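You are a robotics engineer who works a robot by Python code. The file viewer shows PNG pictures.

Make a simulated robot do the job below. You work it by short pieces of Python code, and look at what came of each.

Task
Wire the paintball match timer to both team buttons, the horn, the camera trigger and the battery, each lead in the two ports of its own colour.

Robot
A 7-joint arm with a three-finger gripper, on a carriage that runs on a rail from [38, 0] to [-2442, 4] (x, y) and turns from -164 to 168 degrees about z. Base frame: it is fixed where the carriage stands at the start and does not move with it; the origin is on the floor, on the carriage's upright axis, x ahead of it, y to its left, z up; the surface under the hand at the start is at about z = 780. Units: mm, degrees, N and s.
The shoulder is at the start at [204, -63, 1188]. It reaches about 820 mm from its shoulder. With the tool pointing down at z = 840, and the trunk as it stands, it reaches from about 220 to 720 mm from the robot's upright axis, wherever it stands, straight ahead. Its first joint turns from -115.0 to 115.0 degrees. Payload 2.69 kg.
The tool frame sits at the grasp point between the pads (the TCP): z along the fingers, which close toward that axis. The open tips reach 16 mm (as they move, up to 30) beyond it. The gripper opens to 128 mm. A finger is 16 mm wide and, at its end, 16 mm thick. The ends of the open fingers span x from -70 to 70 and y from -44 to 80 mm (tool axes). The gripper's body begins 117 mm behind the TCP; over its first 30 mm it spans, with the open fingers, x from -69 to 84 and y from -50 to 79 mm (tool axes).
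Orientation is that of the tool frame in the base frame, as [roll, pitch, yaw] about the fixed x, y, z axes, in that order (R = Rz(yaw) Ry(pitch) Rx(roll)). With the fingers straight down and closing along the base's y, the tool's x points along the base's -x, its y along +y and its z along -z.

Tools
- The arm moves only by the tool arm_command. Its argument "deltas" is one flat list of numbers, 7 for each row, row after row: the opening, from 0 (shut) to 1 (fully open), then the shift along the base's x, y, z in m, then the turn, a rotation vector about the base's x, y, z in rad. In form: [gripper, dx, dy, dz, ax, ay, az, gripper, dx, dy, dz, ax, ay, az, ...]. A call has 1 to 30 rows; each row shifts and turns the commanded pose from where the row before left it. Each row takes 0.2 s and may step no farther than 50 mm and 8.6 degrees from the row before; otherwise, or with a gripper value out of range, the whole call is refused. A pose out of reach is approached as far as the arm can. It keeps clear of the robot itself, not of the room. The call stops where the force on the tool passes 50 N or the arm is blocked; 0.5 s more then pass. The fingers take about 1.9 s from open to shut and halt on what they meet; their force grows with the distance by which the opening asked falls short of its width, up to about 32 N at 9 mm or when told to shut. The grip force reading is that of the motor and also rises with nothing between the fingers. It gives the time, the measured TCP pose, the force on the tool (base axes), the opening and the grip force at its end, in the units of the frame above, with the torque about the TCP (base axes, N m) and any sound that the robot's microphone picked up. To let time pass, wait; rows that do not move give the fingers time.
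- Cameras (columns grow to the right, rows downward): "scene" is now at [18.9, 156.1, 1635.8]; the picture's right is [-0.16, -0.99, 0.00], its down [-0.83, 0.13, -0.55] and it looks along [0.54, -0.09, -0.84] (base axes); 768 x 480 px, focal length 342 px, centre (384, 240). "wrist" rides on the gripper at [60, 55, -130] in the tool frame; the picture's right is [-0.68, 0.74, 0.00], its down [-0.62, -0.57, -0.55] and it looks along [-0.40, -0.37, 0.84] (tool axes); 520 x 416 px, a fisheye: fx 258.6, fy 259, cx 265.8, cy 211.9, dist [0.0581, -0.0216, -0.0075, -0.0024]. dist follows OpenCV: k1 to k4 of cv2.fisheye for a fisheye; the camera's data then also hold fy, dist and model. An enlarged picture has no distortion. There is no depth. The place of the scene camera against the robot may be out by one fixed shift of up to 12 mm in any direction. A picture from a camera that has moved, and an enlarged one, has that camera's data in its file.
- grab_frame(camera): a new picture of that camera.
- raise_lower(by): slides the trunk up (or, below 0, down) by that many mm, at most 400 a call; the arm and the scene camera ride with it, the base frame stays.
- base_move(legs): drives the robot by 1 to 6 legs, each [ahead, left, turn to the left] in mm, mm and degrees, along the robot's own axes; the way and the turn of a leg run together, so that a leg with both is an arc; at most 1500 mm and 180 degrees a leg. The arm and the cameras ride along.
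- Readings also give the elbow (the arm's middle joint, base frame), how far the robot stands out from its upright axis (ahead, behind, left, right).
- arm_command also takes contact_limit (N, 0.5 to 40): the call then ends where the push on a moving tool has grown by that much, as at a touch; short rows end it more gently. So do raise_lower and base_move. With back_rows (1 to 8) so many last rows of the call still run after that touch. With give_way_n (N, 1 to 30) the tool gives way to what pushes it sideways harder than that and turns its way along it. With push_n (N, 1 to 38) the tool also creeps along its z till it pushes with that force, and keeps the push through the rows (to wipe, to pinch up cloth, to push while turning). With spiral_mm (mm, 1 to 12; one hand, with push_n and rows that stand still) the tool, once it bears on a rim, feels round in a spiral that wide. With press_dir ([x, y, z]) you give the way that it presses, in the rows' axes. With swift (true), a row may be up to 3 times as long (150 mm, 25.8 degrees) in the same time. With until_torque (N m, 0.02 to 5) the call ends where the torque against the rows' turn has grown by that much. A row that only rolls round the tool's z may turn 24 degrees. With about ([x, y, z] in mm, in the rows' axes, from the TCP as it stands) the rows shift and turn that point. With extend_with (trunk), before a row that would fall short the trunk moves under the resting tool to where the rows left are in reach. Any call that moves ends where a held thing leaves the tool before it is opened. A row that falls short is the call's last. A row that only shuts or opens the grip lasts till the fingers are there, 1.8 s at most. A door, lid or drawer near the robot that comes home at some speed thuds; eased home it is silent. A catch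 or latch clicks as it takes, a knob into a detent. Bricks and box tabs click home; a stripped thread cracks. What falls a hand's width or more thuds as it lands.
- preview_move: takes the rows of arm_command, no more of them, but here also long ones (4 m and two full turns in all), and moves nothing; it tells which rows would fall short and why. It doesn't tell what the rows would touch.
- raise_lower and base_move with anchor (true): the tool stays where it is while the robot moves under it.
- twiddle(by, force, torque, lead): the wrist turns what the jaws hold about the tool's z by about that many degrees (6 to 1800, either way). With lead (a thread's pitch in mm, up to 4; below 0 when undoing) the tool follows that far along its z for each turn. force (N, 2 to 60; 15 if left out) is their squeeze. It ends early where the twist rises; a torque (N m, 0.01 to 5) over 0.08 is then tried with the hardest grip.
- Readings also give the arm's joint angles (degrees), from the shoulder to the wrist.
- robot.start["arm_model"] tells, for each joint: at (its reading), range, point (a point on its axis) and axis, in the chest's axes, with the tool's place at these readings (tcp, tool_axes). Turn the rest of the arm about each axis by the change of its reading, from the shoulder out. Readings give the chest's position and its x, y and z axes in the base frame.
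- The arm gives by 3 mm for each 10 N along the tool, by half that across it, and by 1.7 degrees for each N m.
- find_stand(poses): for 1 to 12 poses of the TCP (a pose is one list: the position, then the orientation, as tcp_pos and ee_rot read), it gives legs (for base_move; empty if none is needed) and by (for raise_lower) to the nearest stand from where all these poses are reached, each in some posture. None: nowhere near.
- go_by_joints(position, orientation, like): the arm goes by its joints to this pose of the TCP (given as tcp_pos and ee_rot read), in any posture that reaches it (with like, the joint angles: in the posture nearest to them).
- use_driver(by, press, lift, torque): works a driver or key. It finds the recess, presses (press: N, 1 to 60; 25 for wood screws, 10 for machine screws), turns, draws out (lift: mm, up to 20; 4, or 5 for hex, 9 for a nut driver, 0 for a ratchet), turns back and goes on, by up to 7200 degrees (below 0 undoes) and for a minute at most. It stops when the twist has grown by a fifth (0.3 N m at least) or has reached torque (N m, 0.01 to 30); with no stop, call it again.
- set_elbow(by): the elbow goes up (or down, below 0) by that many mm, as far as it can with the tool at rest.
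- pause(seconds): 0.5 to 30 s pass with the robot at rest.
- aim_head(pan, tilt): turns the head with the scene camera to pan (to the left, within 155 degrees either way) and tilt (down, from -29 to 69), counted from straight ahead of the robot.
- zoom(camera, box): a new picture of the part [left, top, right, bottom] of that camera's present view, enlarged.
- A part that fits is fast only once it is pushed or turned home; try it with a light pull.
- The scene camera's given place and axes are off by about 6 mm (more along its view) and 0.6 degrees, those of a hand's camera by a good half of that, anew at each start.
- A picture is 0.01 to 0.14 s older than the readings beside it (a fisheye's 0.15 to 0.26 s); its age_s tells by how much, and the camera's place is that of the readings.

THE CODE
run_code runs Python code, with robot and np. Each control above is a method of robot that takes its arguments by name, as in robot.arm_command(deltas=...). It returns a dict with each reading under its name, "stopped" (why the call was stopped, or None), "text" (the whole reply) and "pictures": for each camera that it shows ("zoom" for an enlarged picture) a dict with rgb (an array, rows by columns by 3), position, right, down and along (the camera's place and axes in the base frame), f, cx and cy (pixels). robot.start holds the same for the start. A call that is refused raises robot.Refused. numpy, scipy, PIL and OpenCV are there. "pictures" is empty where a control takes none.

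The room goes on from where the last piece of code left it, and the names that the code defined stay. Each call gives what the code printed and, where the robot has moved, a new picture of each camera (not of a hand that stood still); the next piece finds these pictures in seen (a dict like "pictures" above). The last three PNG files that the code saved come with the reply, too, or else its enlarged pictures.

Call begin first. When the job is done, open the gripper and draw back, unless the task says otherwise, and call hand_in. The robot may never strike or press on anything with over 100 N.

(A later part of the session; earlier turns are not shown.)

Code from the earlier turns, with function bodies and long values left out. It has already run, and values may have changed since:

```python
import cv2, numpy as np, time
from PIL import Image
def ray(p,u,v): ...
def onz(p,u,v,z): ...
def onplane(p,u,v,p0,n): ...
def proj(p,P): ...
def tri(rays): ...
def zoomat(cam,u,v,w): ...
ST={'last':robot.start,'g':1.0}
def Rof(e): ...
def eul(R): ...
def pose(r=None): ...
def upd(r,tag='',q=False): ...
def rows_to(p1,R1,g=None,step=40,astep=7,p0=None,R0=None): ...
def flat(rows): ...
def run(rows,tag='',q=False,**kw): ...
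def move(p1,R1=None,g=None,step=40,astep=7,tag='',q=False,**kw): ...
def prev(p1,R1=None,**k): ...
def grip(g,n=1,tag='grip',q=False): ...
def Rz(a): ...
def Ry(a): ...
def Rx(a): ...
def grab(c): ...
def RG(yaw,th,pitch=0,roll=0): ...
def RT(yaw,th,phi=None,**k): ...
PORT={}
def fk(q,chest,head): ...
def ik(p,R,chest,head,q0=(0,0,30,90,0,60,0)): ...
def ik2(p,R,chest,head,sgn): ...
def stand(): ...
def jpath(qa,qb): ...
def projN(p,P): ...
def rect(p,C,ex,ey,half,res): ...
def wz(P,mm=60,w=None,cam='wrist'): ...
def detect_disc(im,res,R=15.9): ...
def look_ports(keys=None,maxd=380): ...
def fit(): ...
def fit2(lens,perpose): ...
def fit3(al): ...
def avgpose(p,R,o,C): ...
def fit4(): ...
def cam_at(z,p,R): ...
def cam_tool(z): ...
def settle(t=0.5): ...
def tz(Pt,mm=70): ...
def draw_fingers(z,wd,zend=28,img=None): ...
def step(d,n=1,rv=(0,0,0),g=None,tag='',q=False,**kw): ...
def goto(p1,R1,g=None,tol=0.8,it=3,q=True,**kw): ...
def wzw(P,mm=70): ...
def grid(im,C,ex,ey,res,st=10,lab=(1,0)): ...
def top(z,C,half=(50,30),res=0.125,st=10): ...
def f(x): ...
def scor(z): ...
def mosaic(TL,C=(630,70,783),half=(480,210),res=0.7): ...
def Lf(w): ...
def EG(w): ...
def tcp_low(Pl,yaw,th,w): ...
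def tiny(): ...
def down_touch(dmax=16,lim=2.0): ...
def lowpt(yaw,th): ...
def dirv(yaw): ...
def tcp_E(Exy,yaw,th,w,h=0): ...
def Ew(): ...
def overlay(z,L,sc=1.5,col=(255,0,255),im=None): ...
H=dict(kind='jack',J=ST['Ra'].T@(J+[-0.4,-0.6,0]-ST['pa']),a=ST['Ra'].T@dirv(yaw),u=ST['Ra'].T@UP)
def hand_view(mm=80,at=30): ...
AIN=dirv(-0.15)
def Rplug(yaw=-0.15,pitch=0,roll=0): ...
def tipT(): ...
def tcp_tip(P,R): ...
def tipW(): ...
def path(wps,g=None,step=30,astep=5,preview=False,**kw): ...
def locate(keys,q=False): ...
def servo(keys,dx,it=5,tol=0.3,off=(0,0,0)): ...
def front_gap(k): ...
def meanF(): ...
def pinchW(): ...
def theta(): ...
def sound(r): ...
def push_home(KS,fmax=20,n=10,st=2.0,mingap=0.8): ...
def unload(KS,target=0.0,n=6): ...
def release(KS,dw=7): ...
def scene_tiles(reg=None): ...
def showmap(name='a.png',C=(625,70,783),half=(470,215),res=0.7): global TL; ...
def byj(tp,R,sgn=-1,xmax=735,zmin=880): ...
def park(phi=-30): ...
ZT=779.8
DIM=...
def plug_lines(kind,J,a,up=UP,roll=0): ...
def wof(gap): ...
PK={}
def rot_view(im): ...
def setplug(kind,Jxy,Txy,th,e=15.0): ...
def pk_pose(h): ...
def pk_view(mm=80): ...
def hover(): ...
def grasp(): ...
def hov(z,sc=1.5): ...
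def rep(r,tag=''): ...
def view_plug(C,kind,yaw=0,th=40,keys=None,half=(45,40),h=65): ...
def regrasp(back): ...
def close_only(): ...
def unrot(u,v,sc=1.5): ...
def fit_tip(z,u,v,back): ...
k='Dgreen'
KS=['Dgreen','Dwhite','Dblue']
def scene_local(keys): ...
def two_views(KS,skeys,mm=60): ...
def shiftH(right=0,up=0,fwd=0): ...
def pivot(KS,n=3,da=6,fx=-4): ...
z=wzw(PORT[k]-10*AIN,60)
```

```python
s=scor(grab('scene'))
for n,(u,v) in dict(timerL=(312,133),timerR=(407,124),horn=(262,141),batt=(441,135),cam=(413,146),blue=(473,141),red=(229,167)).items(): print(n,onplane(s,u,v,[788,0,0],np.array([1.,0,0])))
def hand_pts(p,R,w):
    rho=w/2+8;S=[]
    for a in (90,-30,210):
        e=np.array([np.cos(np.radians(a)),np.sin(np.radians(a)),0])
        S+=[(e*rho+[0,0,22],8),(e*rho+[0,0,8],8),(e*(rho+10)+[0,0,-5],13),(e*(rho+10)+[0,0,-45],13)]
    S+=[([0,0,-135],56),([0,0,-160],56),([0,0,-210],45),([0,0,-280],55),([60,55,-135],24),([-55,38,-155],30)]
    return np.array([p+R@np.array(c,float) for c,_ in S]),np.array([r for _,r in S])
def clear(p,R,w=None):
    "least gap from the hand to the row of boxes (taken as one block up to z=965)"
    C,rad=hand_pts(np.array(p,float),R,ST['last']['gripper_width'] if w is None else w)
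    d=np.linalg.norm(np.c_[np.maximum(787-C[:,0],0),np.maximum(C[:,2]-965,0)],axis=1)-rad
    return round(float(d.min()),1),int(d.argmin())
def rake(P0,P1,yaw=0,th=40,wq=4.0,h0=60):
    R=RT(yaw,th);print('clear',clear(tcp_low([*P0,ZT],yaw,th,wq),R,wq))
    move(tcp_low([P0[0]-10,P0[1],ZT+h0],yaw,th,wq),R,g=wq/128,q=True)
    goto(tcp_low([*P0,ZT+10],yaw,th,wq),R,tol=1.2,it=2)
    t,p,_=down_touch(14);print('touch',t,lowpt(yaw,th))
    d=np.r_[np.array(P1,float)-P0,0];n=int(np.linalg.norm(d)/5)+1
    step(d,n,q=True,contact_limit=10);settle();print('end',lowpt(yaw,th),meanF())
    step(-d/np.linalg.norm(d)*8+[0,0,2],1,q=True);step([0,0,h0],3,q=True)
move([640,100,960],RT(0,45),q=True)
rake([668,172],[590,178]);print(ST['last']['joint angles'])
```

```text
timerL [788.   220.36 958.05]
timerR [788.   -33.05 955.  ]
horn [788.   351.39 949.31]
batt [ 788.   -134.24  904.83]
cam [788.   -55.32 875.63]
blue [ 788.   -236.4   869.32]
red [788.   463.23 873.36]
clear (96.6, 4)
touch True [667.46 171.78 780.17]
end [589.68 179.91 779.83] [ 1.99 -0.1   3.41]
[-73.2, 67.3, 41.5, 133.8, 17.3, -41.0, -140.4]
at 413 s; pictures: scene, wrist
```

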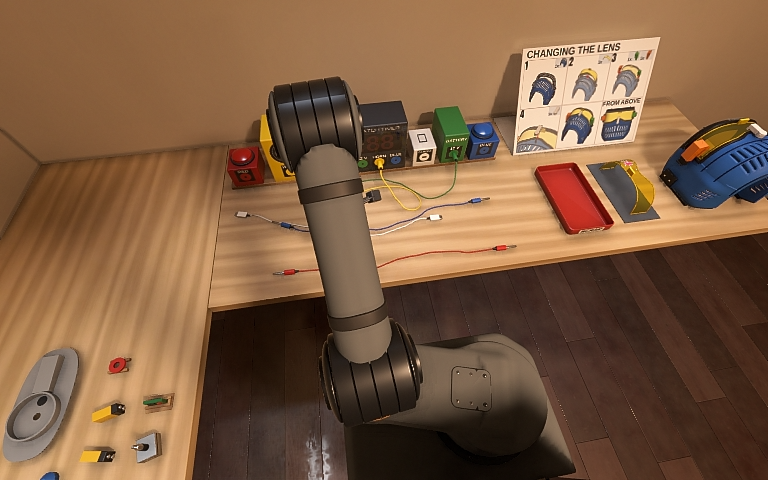

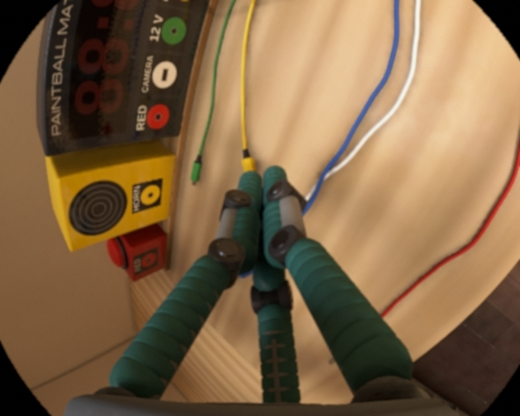

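```python
rake([730,142],[660,145])
park();showmap()
```

```text
clear (34.6, 4)
touch True [729.72 142.18 780.04]
end [660.39 144.69 780.13] [0.19 0.02 0.2 ]
byj [ 51.   0.  35. 109. -85. -39. -85.] 0.0 min [ 620.   -401.97  970.  ] max [ 625.85 -397.93  972.25]
[50.4, 0.6, 35.4, 109.0, -85.1, -38.9, -85.1] [620.2, -400.3, 969.7]
at 433 s; pictures: scene, wrist, a.png
```

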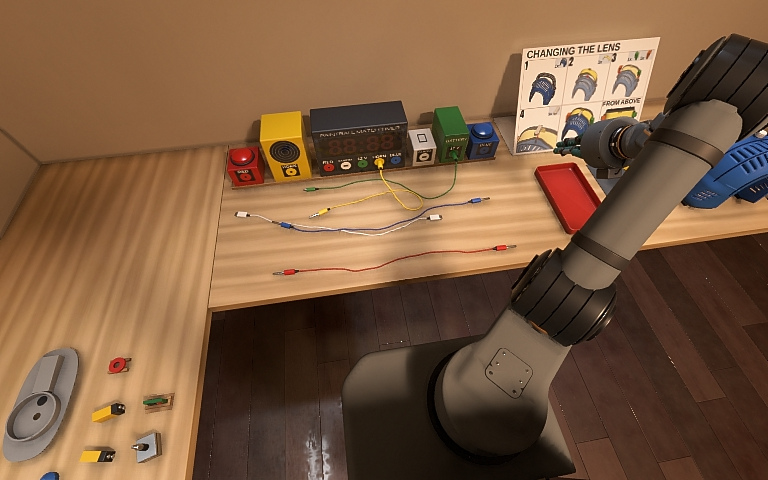

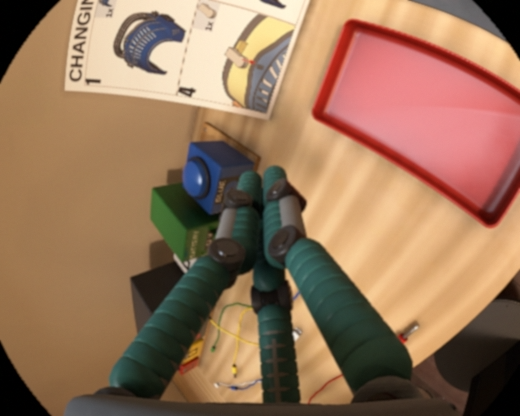

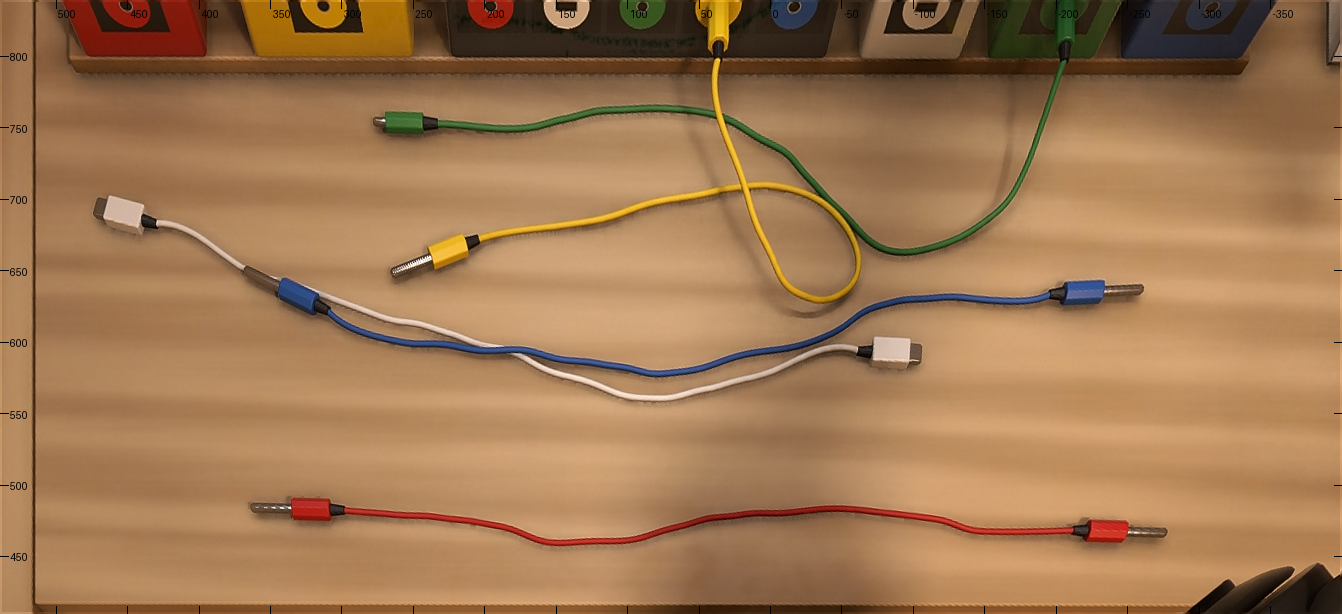

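```python
for phi in (90,-30,210):
    for yw,th in ((110,38),(104,38),(104,34),(100,38)):
        p=tcp_E([666,217],yw,th,26);R=RT(yw,th,phi);print(phi,yw,th,clear(p,R,26),ik2(p,R,*stand(),-1)[0].round(0) if yw==104 and th==38 else '')
for phi in (90,-30):
  for kk in ('Dyellow','Dred'):
    for th in (38,56):
        print(phi,kk,th,ik2(PORT[kk]+[-45,0,25],RT(0,th,phi),*stand(),-1))
```

```text
90 110 38 (13.6, 17) 
90 104 38 (19.4, 17) [  -4.    0.   70.   70. -116.  -68. -203.]
90 104 34 (22.4, 17) 
90 100 38 (23.8, 17) 
-30 110 38 (-1.1, 16) 
-30 104 38 (3.9, 16) [  -4.    0.   70.   70. -116.  -68.  -83.]
-30 104 34 (6.4, 16) 
-30 100 38 (7.8, 16) 
210 110 38 (27.9, 13) 
210 104 38 (38.8, 13) [  -4.    0.   70.   70. -116.  -68.   37.]
210 104 34 (41.5, 13) 
210 100 38 (46.2, 13) 
90 Dyellow 38 (array([-32.3 ,   0.  ,  55.56,  93.38,  89.09, -22.49,  39.32]), np.float64(6.656766563886615e-13))
90 Dyellow 56 (array([ -35.88,    0.  ,   61.48,  105.02,   57.18,  -53.11, -267.07]), np.float64(1.4744577991087283e-11))
90 Dred 38 (array([-42.1 ,   0.  ,  69.42,  58.63, 139.02, -37.59,   1.13]), np.float64(7.471798143486662e-13))
90 Dred 56 (array([-45.95,   0.  ,  70.96,  74.65,  86.73, -44.39,  60.33]), np.float64(3.586848764240918e-13))
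-30 Dyellow 38 (array([ -32.3 ,    0.  ,   55.56,   93.37,   89.11,  -22.49, -200.71]), np.float64(1.9635257445905302e-13))
-30 Dyellow 56 (array([ -35.88,    0.  ,   61.47,  105.02,   57.18,  -53.11, -147.08]), np.float64(5.901624707190995e-12))
-30 Dred 38 (array([ -42.1 ,    0.  ,   69.42,   58.61,  139.04,  -37.6 , -238.89]), np.float64(8.96766678295542e-13))
-30 Dred 56 (array([ -45.95,    0.  ,   70.96,   74.64,   86.74,  -44.39, -179.69]), np.float64(2.778690752328874e-13))
at 433 s; pictures: none, as the robot has not moved
```

```python
PHI=90
byj([620,-400,970],RT(0,45))
path([([640,50,960],RT(20,45)),([630,190,900],RT(95,38))],q=True);print(ST['last']['joint angles'])
grip(0.22,1,q=True)
def peek(C,kind,half=(45,40),keys=None):
    if keys: locate(keys,q=True)
    else: settle()
    Cc=[C[0],C[1],ZT+DIM[kind]['h']];z=wzw(Cc,115);ST['pz']=z
    Image.fromarray(top(z,Cc,half,0.125)).save('a.png');print('cam',z['position'],ST['last']['joint angles'])
p=tcp_E([700,205],100,38,28,60);print(clear(p,RT(100,38)))
p=tcp_E([672,170],100,38,28,60);print(clear(p,RT(100,38)))
goto(tcp_E([668,195],100,38,28,60),RT(100,38),it=0);peek([660,234],'jack')
```

```text
byj [ 51.   0.  35. 109. -85. -39. 155.] 0.0 min [ 620. -400.  970.] max [ 621.73 -398.09  970.77]
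[52.1, -2.0, 35.3, 109.0, -84.6, -38.2, 155.0] [620.3, -400.0, 969.7]
[-9.4, 10.4, 47.0, 98.3, -113.0, -61.3, 152.3]
(16.7, 12)
(43.1, 17)
cam [ 618.25  141.12 1013.77] [-6.6, 7.0, 58.6, 78.3, -116.0, -70.4, 160.5]
at 447 s; pictures: scene, wrist, a.png
```

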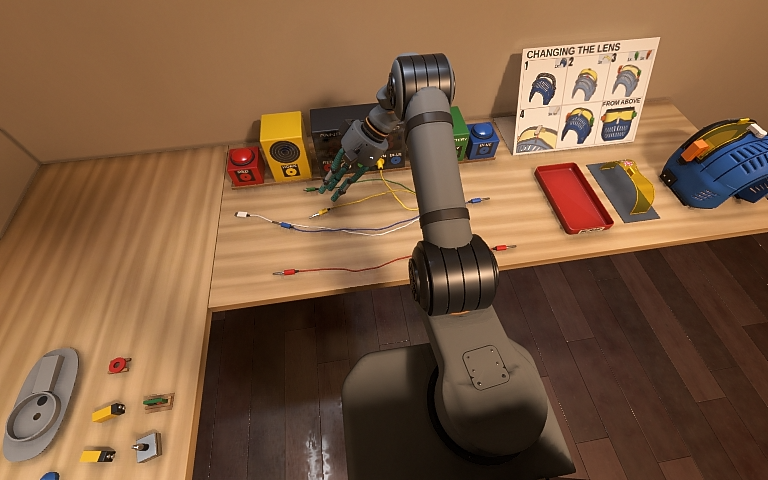

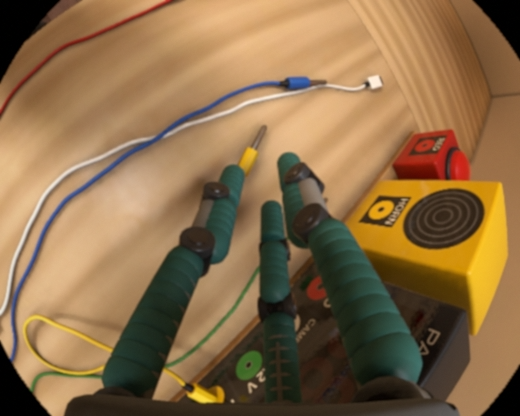

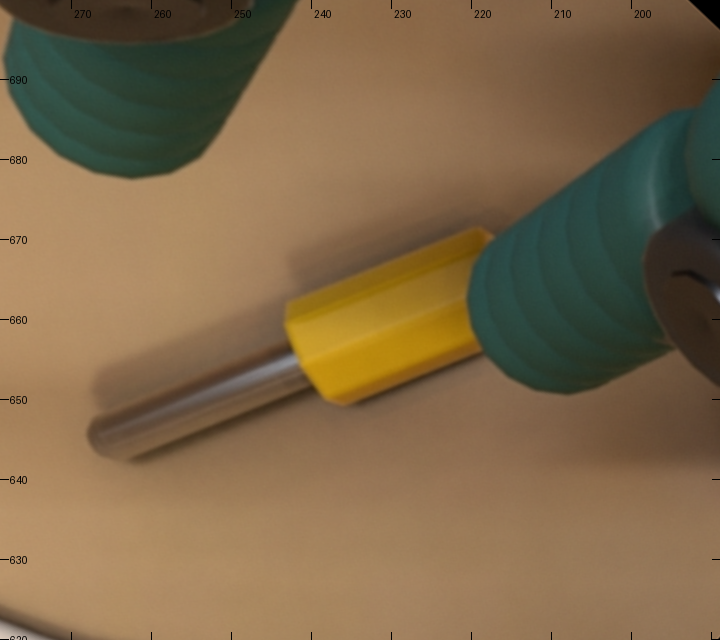

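```python
setplug('jack',[667.3,206.2],[644.7,267.7],39,14.5);print(clear(*pk_pose(0),PK['wo']))
hover();a=pk_view()
z0=grasp()
step([0,0,5],4,q=True);settle(1);print(ST['last']['gripper_width'])
z1=hand_view(75,36);Image.fromarray(np.hstack([a,hov(z1)])).save('a.png')
```

```text
len 65.5210653149046 yaw 110.17735408480321 J [667.3  206.21 786.3 ]
(15.6, 17)
at [666.49 208.9  832.21] err [ 0.2  -0.05 -0.24] [-0.28 -0.44 -0.23]
[-6.0, 2.9, 71.7, 60.8, -116.4, -80.1, 162.7]
touch True [661.89 217.74 785.91]
pre [-0.29 -1.69  2.63] 19.3
closed w 15.5 F [-0.07 -0.19  1.7 ] E along/left/z 13.958622813582924 1.306120436727215 5.030598637933508
15.5
at 470 s; pictures: scene, wrist, a.png
```

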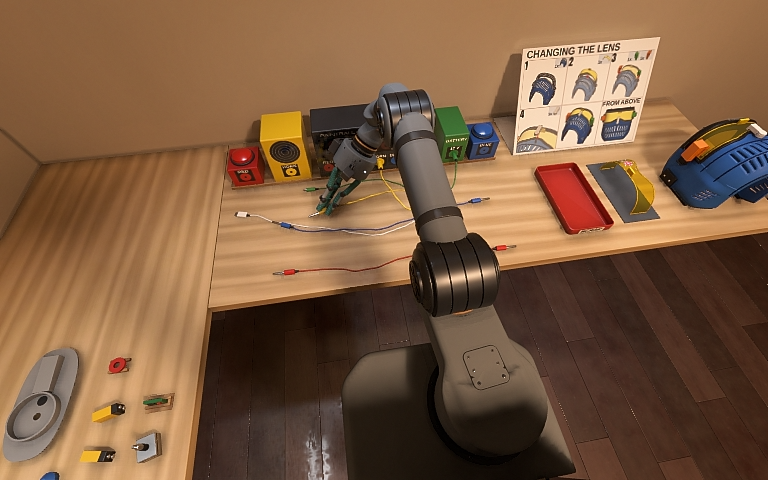

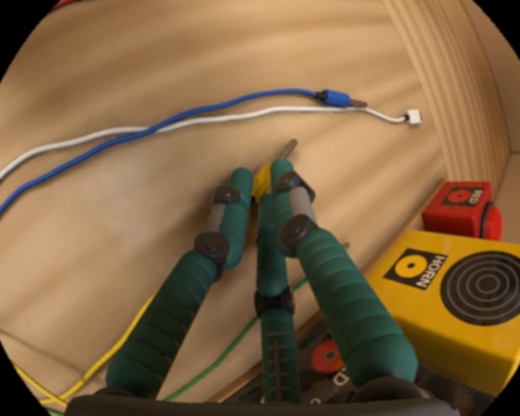

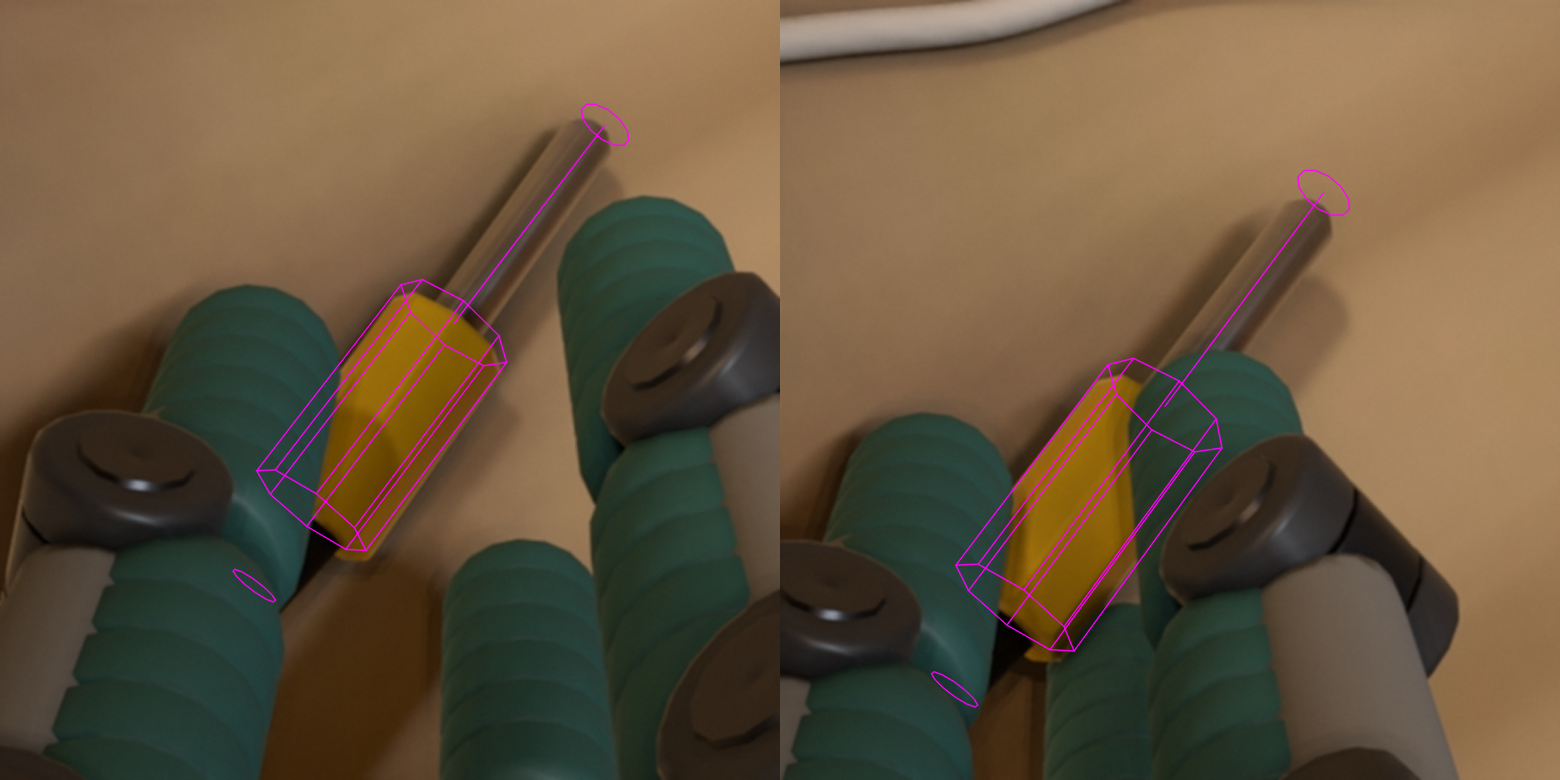

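```python
print(Ew()[2]-ZT,ST['last']['grip_force'])
z=hand_view(55,15);a=cv2.resize(draw_fingers(z,15.5,27.5),None,fx=1.5,fy=1.5)
s=scor(grab('scene'));zs=scor(wz(Ew(),130,s,'scene'));c=proj(zs,Ew()+[0,15,0])
Jw=ST['pa']+ST['Ra']@H['J'];raw=cv2.resize(zs['rgb'],None,fx=2.5,fy=2.5,interpolation=cv2.INTER_CUBIC);im=overlay(zs,plug_lines('jack',Jw,ST['Ra']@H['a']),2.5)
l=int(c[0]*2.5-390);t=int(c[1]*2.5-195)
Image.fromarray(np.hstack([a,np.vstack([raw[t:t+390,l:l+780],im[t:t+390,l:l+780]])])).save('a.png')
```

```text
10.313937504069372 32.2
at 472 s; pictures: a.png
```

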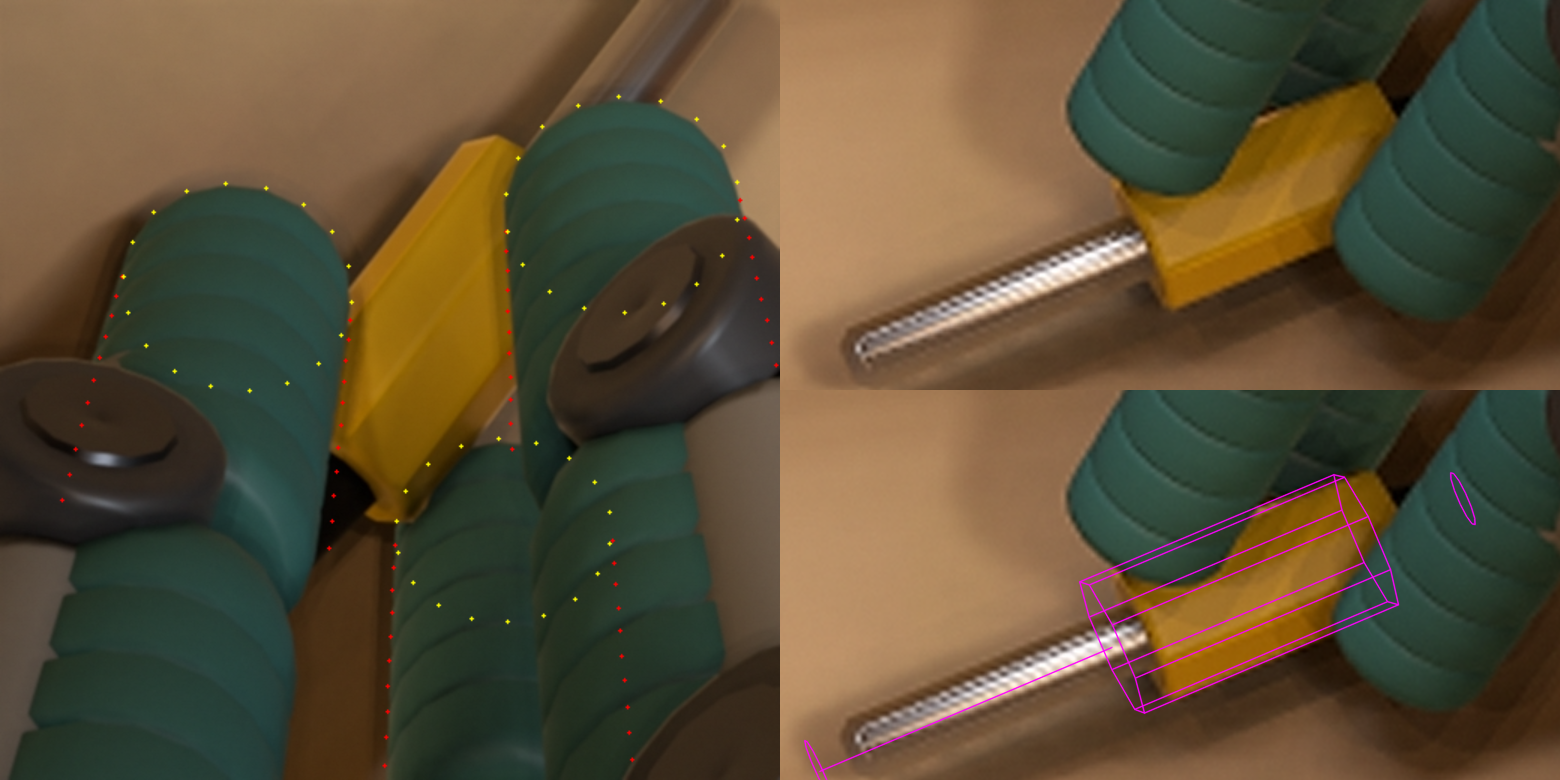

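```python
shiftH(0,0,-1.7)
wp=[(tcp_tip([635,285,850],Rplug(105)),Rplug(105)),(tcp_tip([600,390,900],Rplug(85)),Rplug(85))]
path(wp,preview=True)
r=path(wp,step=12,astep=4,contact_limit=4);print(r['joint angles'],r['stopped'])
settle();z1=hand_view(75,36)
s=scor(grab('scene'));u,v=proj(s,[670,130,800]);z=zoomat('scene',u,v,240)
Image.fromarray(np.hstack([hov(z1,480/520),z['rgb']])).save('a.png')
```

```text
8 every row is in reach
 p [594.2, 327.0, 924.5] F [0.8, 0.0, -0.1] w 15.5 stop None []
[-19.4, 2.8, 38.0, 112.8, -95.1, -43.8, 149.2] None
at 484 s; pictures: scene, wrist, a.png
```

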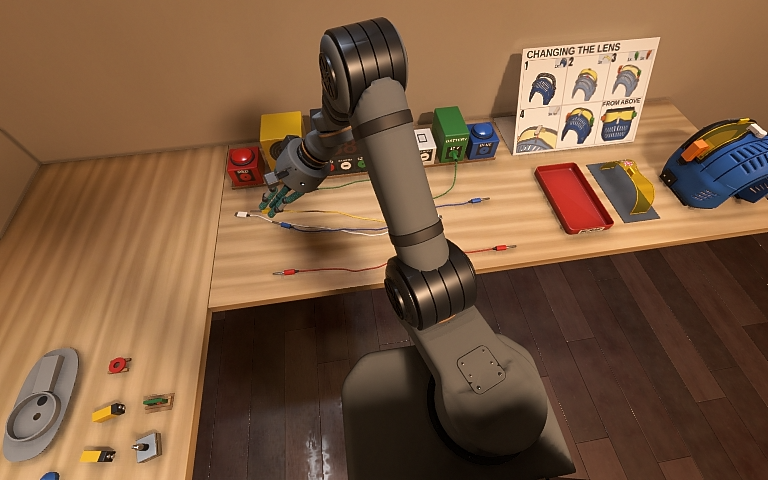

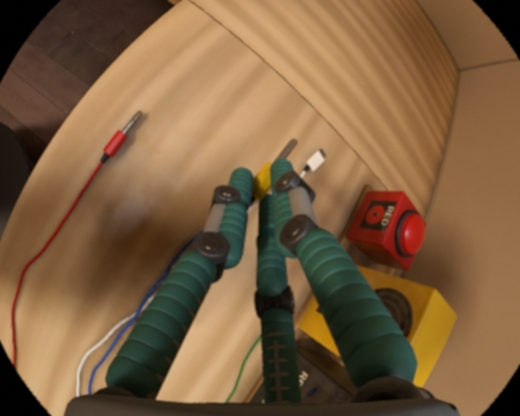

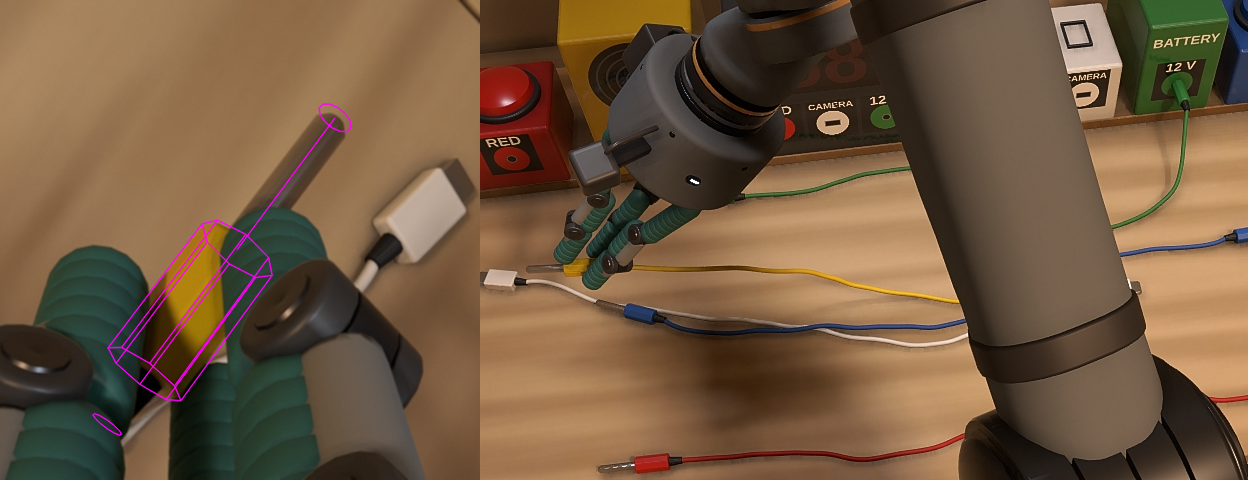

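```python
k='Dyellow';KS=['Dyellow','Dred','Tred']
wp=[(tcp_tip([680,350,890],Rplug(40)),Rplug(40)),(tcp_tip([735,310,855],Rplug()),Rplug()),(tcp_tip(PORT[k]-25*AIN,Rplug()),Rplug())]
path(wp,preview=True);print([clear(*w_) for w_ in wp])
r=path(wp,step=15,astep=4);print(r['joint angles'])
goto(*wp[-1],it=2)
servo(KS,-12,2,tol=0.6);servo(KS,-3,4,tol=0.4)
Image.fromarray(hov(hand_view(55,58))).save('a.png')
```

```text
20 every row is in reach
[(126.3, 0), (79.7, 0), (51.3, 0)]
 p [700.9, 305.7, 855.4] F [-0.8, -0.3, -0.1] w 15.5 stop None []
[-62.9, 38.3, 54.4, 98.0, 64.1, -20.2, 57.1]
  err [12.49  0.46 -0.26] [0.4, 0.7, 0.4]
  err [ 0.56  0.02 -0.84] [-1.0, 0.3, -0.1]
axis [57.3  -0.57 -0.09]
  err [ 9.57 -0.   -0.82] [-0.3, -0.1, 0.4]
  err [-0.13 -0.01  0.47] [0.0, -1.4, -0.3]
  err [-0.1  -0.08  0.44] [0.6, 1.0, -0.5]
  err [-0.09 -0.07 -0.56] [0.5, -0.1, -0.3]
axis [57.3  -0.55 -0.07]
at 503 s; pictures: scene, wrist, a.png
```

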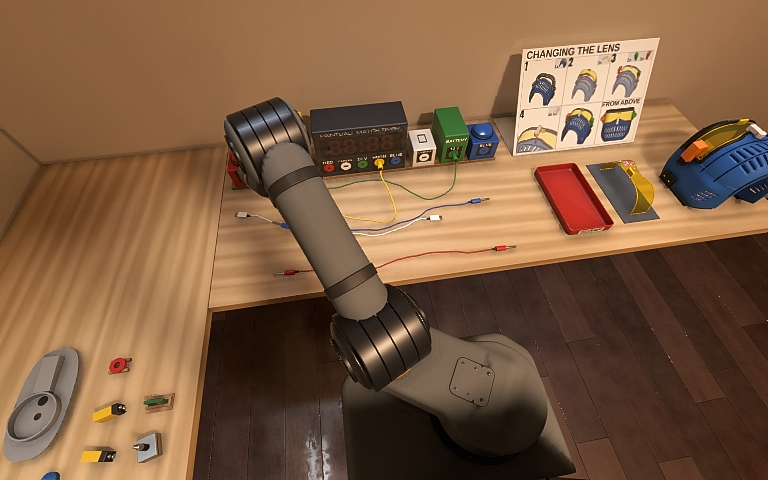

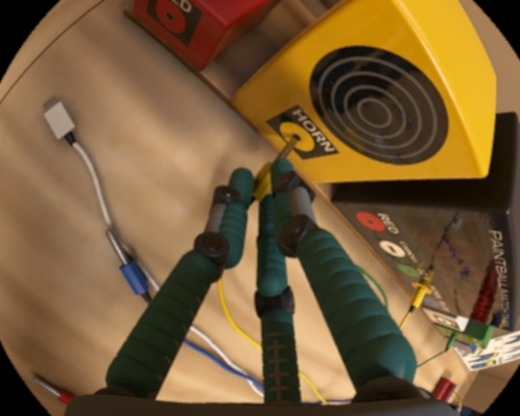

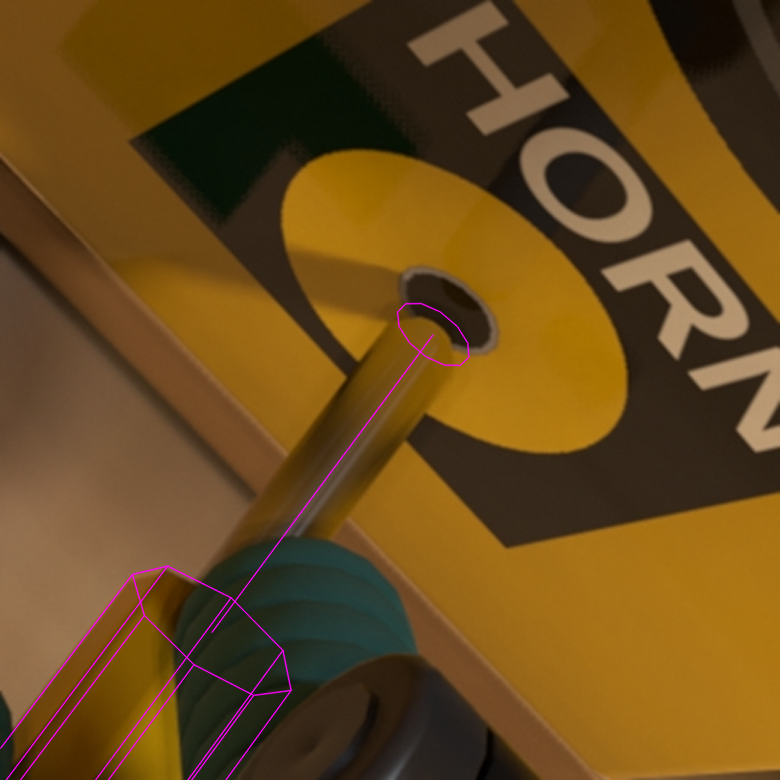

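```python
r=step(AIN*12,12,contact_limit=4,q=True);locate(KS);print(r['stopped'],meanF())
if tipW()[0]-PORT[k][0]>5:
    step(AIN*9+np.clip([0,meanF()[1]*0.2,meanF()[2]*0.25],-0.6,0.6),9,contact_limit=10,q=True);locate(KS);print(meanF(),front_gap(k))
    push_home(KS,16,n=8,st=2.0,mingap=3.0)
Image.fromarray(hov(hand_view(60,36))).save('a.png')
```

```text
loc [ 0.11 -0.71 -0.32] [('Dyellow', 0.94, 15.11), ('Dred', 1.0, 15.08), ('Tred', 1.0, 15.1)] tip-port [8.73 0.01 0.75]
None [-0.6   0.98 -0.33]
loc [0.4  0.14 0.32] [('Dyellow', 0.82, 15.18), ('Dred', 1.0, 15.13), ('Tred', 1.0, 15.21)] tip-port [16.83  0.01  0.62]
[-3.64  0.47  0.36] 8.779934507026688
pinch [-33.74   0.63   0.83] F [-5.09 -0.82  0.49] T [-0.04, 0.08, -0.02] gap 8.2 w 15.5 [] []
pinch [-33.07   0.55   0.84] F [-7.51 -0.88  1.09] T [-0.01, 0.13, -0.06] gap 7.5 w 15.5 [] []
pinch [-32.57   0.35   0.74] F [-8.77 -0.38  1.34] T [0.01, 0.13, -0.02] gap 7.0 w 15.5 [] []
pinch [-31.77   0.51   0.37] F [-11.01  -1.2    1.46] T [-0.01, 0.23, -0.05] gap 6.2 w 15.5 [] []
pinch [-28.7    0.27   0.51] F [-8.78  0.46 -0.75] T [0.01, 0.26, 0.05] gap 3.1 w 15.5 [] []
pinch [-26.84   0.06   0.62] F [-8.62  1.21 -0.43] T [0.01, 0.25, 0.01] gap 1.2 w 15.5 [] []
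at 523 s; pictures: scene, wrist, a.png
```

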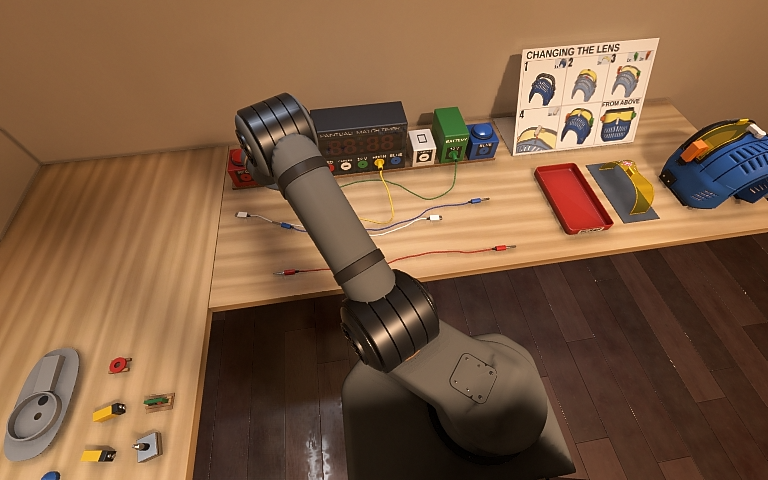

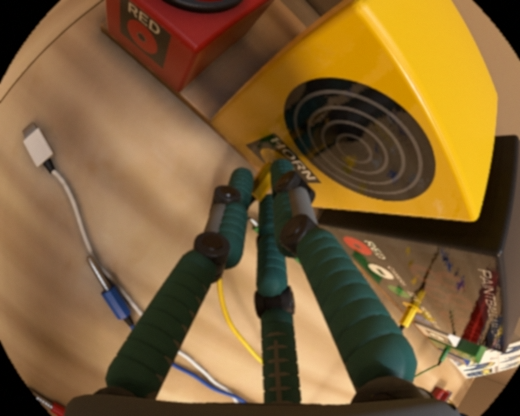

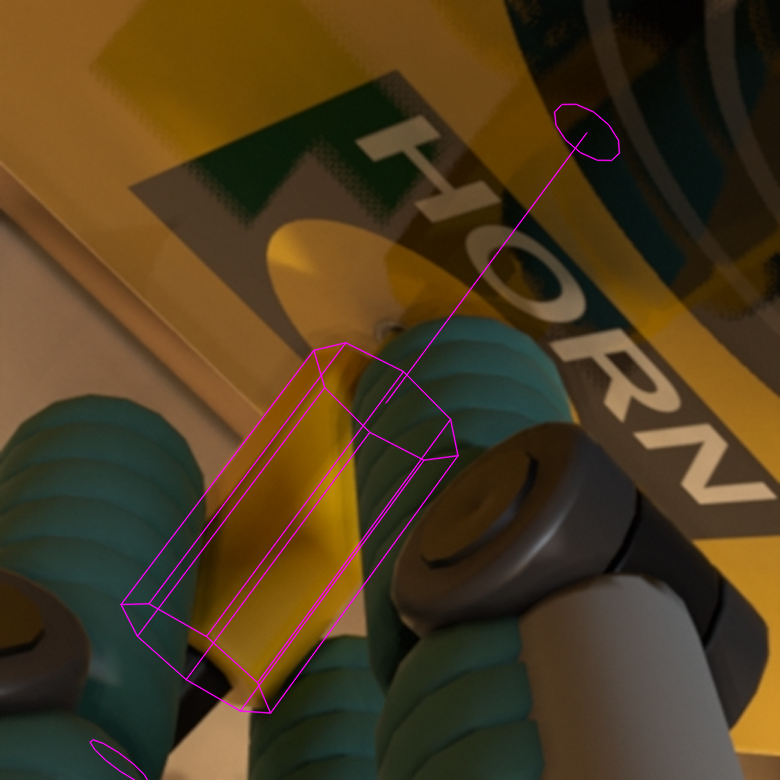

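```python
unload(KS,-3);pivot(KS,3,6,fx=-3)
push_home(KS,17,n=10,st=2.0,mingap=0.3)
z=wzw(PORT[k]-10*AIN,60)
Image.fromarray(rot_view(overlay(z,plug_lines('jack',PORT[k]-AIN*36,AIN)))).save('a.png')
```

```text
unl [-26.76   0.06   0.84] [-4.69  1.18 -2.15]
  unl [-26.69   0.19   0.73] [-5.54  0.41 -1.14]
  unl [-26.77   0.18   0.83] [-3.72 -0.21 -0.64]
piv [-26.41   0.12   0.85] 45.3 [-2.42  0.3  -2.03] [-0.02, 0.16, 0.04] 3.1 15.5 []
piv [-26.     0.3    1.29] 51.3 [-3.39 -0.15 -1.8 ] [0.0, 0.15, 0.01] 5.1 15.5 []
piv [-25.91   0.39   0.85] 56.9 [-1.82  0.08 -2.17] [-0.02, 0.12, 0.0] 7.4 15.5 []
pinch [-25.9    0.4    0.85] F [-4.36 -0.18 -0.56] T [-0.03, 0.1, -0.03] gap 7.4 w 15.5 [] []
pinch [-25.9    0.44   0.82] F [-8.39 -1.13  1.67] T [-0.02, 0.05, -0.03] gap 7.4 w 15.5 [] []
pinch [-24.8    0.65   0.82] F [-9.28 -0.63  0.62] T [-0.01, 0.15, -0.02] gap 6.2 w 15.5 [] []
pinch [-23.14   0.65   0.93] F [-8.65 -1.85  0.18] T [-0.02, 0.17, -0.06] gap 4.5 w 15.5 [] []
pinch [-21.46   0.5    0.9 ] F [-10.59  -1.84   0.53] T [-0.04, 0.19, -0.07] gap 2.8 w 15.5 ['heard: snap'] []
pinch [-21.38   0.45   0.91] F [-14.79  -1.09   0.4 ] T [-0.03, 0.29, -0.01] gap 2.6 w 15.5 [] []
pinch [-21.39   0.5    1.05] F [-18.85  -2.06   1.19] T [-0.04, 0.34, -0.04] gap 2.5 w 15.5 [] []
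at 550 s; pictures: scene, wrist, a.png
```

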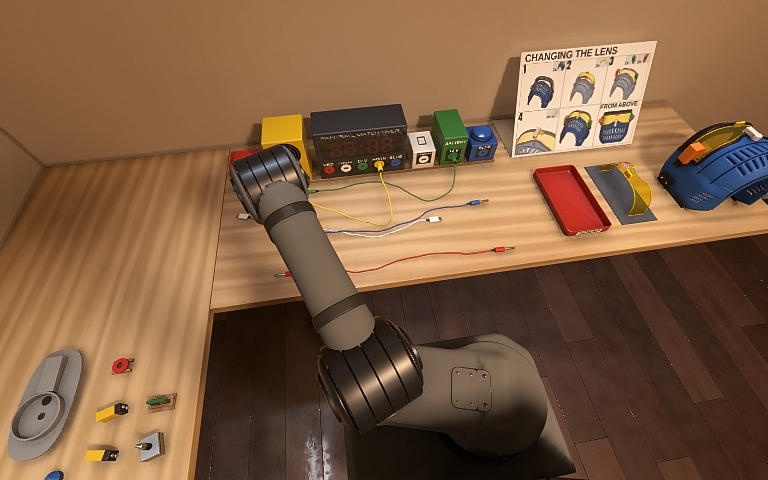

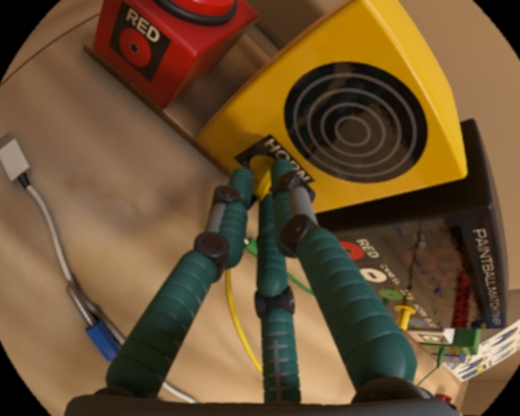

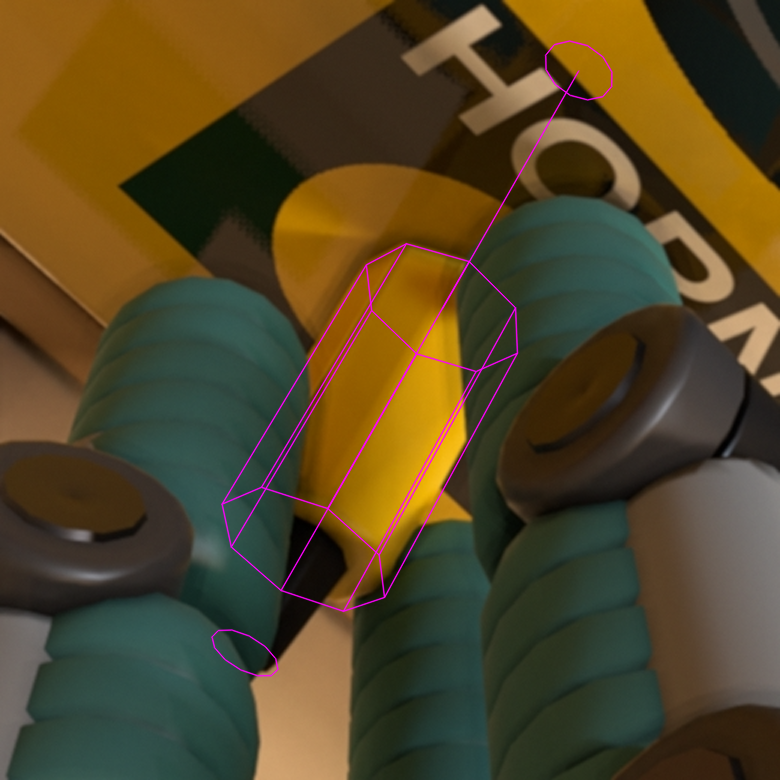

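```python
def park():
    p,R=pose();move([min(p[0],660),p[1],max(p[2],930)],R,q=True)
    move([620,-400,970],RT(0,45),q=True);return byj([620,-400,970],RT(0,45))
unload(KS,2.0);unload(KS,0);release(KS)
park();showmap()
```

```text
unl [-21.37   0.35   0.81] [-6.95  0.01 -1.89]
  unl [-21.35   0.28   0.72] [-2.41  1.3  -3.07]
  unl [-21.38   0.17   0.81] [ 1.45  2.02 -1.47]
  unl [-21.44   0.21   0.93] [ 1.81  2.21 -1.64]
  unl [-21.42   0.27   0.82] [-0.26  0.38  1.53]
open [-0.18 -0.05  0.53] 0.8
byj [ 51.   0.  35. 109. -86. -39. 156.] 0.0 min [ 620.   -405.51  970.  ] max [ 635.59 -398.65  973.  ]
[49.9, 1.3, 35.8, 109.1, -84.3, -39.2, 154.0] [619.8, -400.4, 969.4]
at 572 s; pictures: scene, wrist, a.png
```

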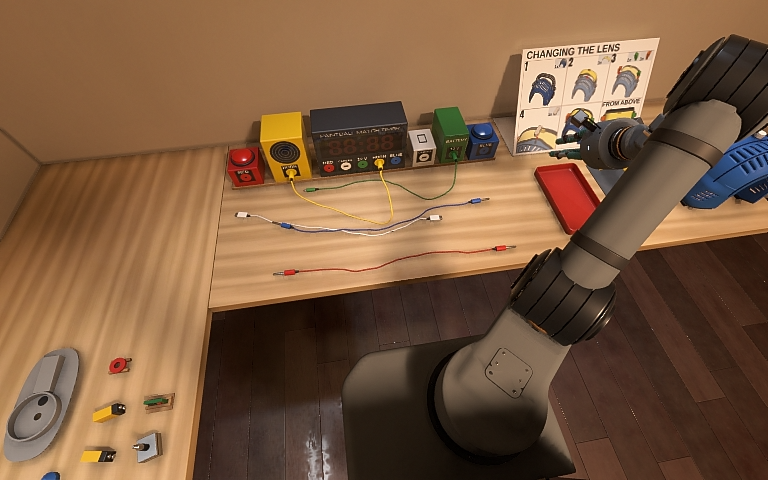

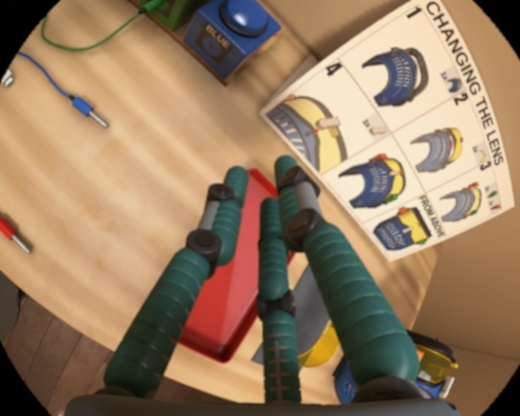

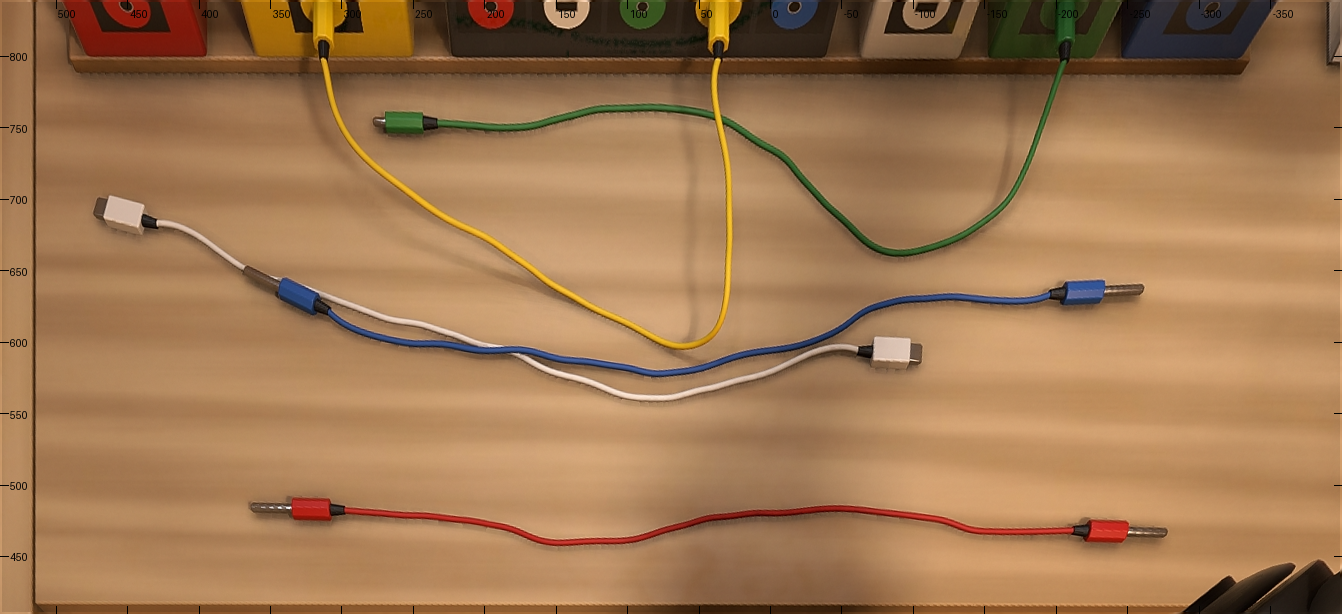

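```python
PHI=-30
byj([620,-400,970],RT(0,45))
move([660,170,940],RT(0,45),g=4/128,q=True)
rake([758.5,180],[682,160],th=44)
view_plug([722,215],'barrel',0,36,['Tred','Twhite','Tgreen'],half=(50,50),h=75)
```

```text
byj [ 51.   0.  36. 109. -85. -39. -85.] 0.0 min [ 620.   -400.    969.02] max [ 620.85 -398.85  970.  ]
[48.2, 3.8, 35.7, 108.9, -85.2, -39.6, -85.1] [620.7, -400.0, 969.9]
clear (7.5, 4)
touch True [758.76 180.3  779.38]
end [681.16 160.68 780.48] [-0.2   0.04  0.32]
[-48.9, 27.0, 46.2, 110.1, 53.2, -21.0, -173.6]
at 596 s; pictures: scene, wrist, a.png
```

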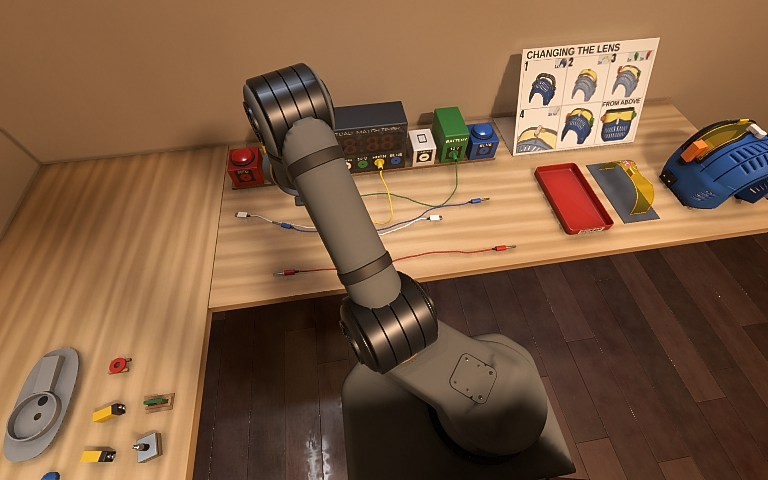

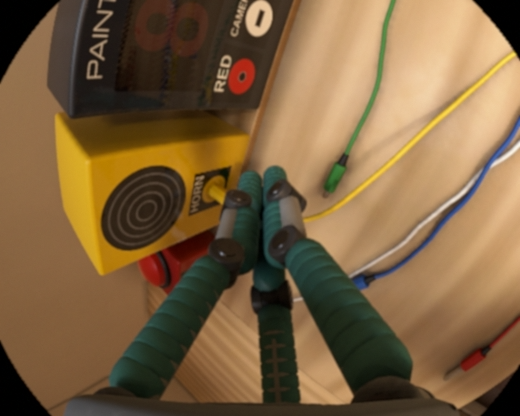

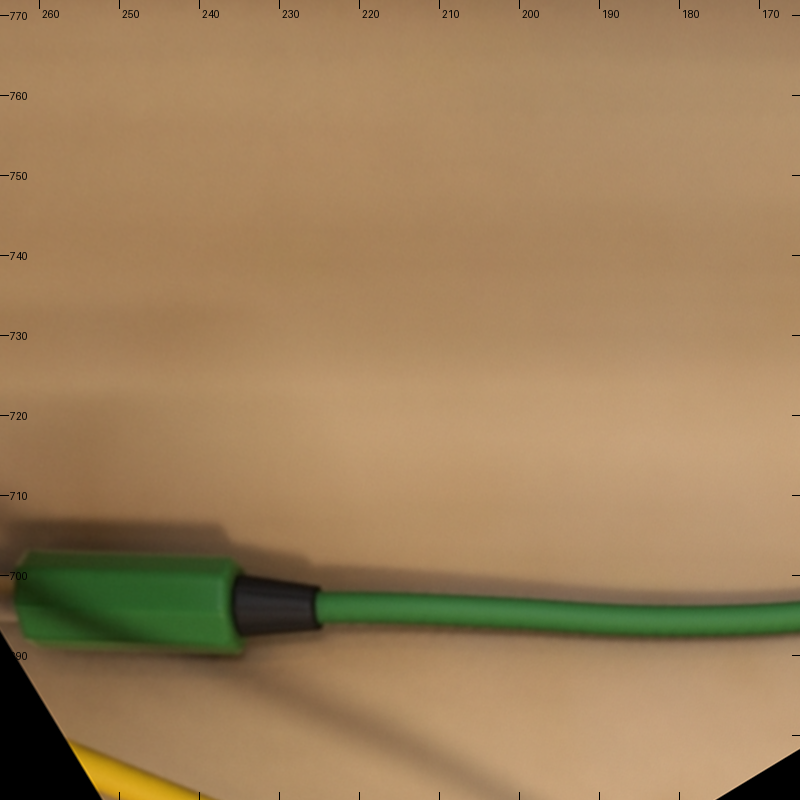

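```python
move([630,250,950],RT(45,40),q=True);print(ST['last']['joint angles'])
PHI=90
ok=byj([630,250,950],RT(45,40))
if ok:
    p=tcp_E([690,200],80,36,26,65);print(clear(p,RT(80,36),26),clear(tcp_E([696.5,239],85,36,24),RT(85,36),24))
    goto(p,RT(80,36),g=26/128,it=0);peek([696,248],'barrel',half=(40,30))
```

```text
[-17.1, 0.4, 24.6, 134.2, -43.6, -26.8, -117.5]
byj [-17.   0.  25. 134. -43. -27. 122.] 0.0 min [628.82 250.   950.  ] max [630.   251.85 951.61]
[-14.9, -2.8, 24.7, 134.1, -42.3, -26.7, 121.9] [630.8, 249.6, 950.1]
(52.9, 17) (11.8, 17)
cam [ 624.12  172.4  1016.93] [2.0, -7.2, 50.8, 94.4, -108.0, -47.5, 159.0]
at 605 s; pictures: scene, wrist, a.png
```

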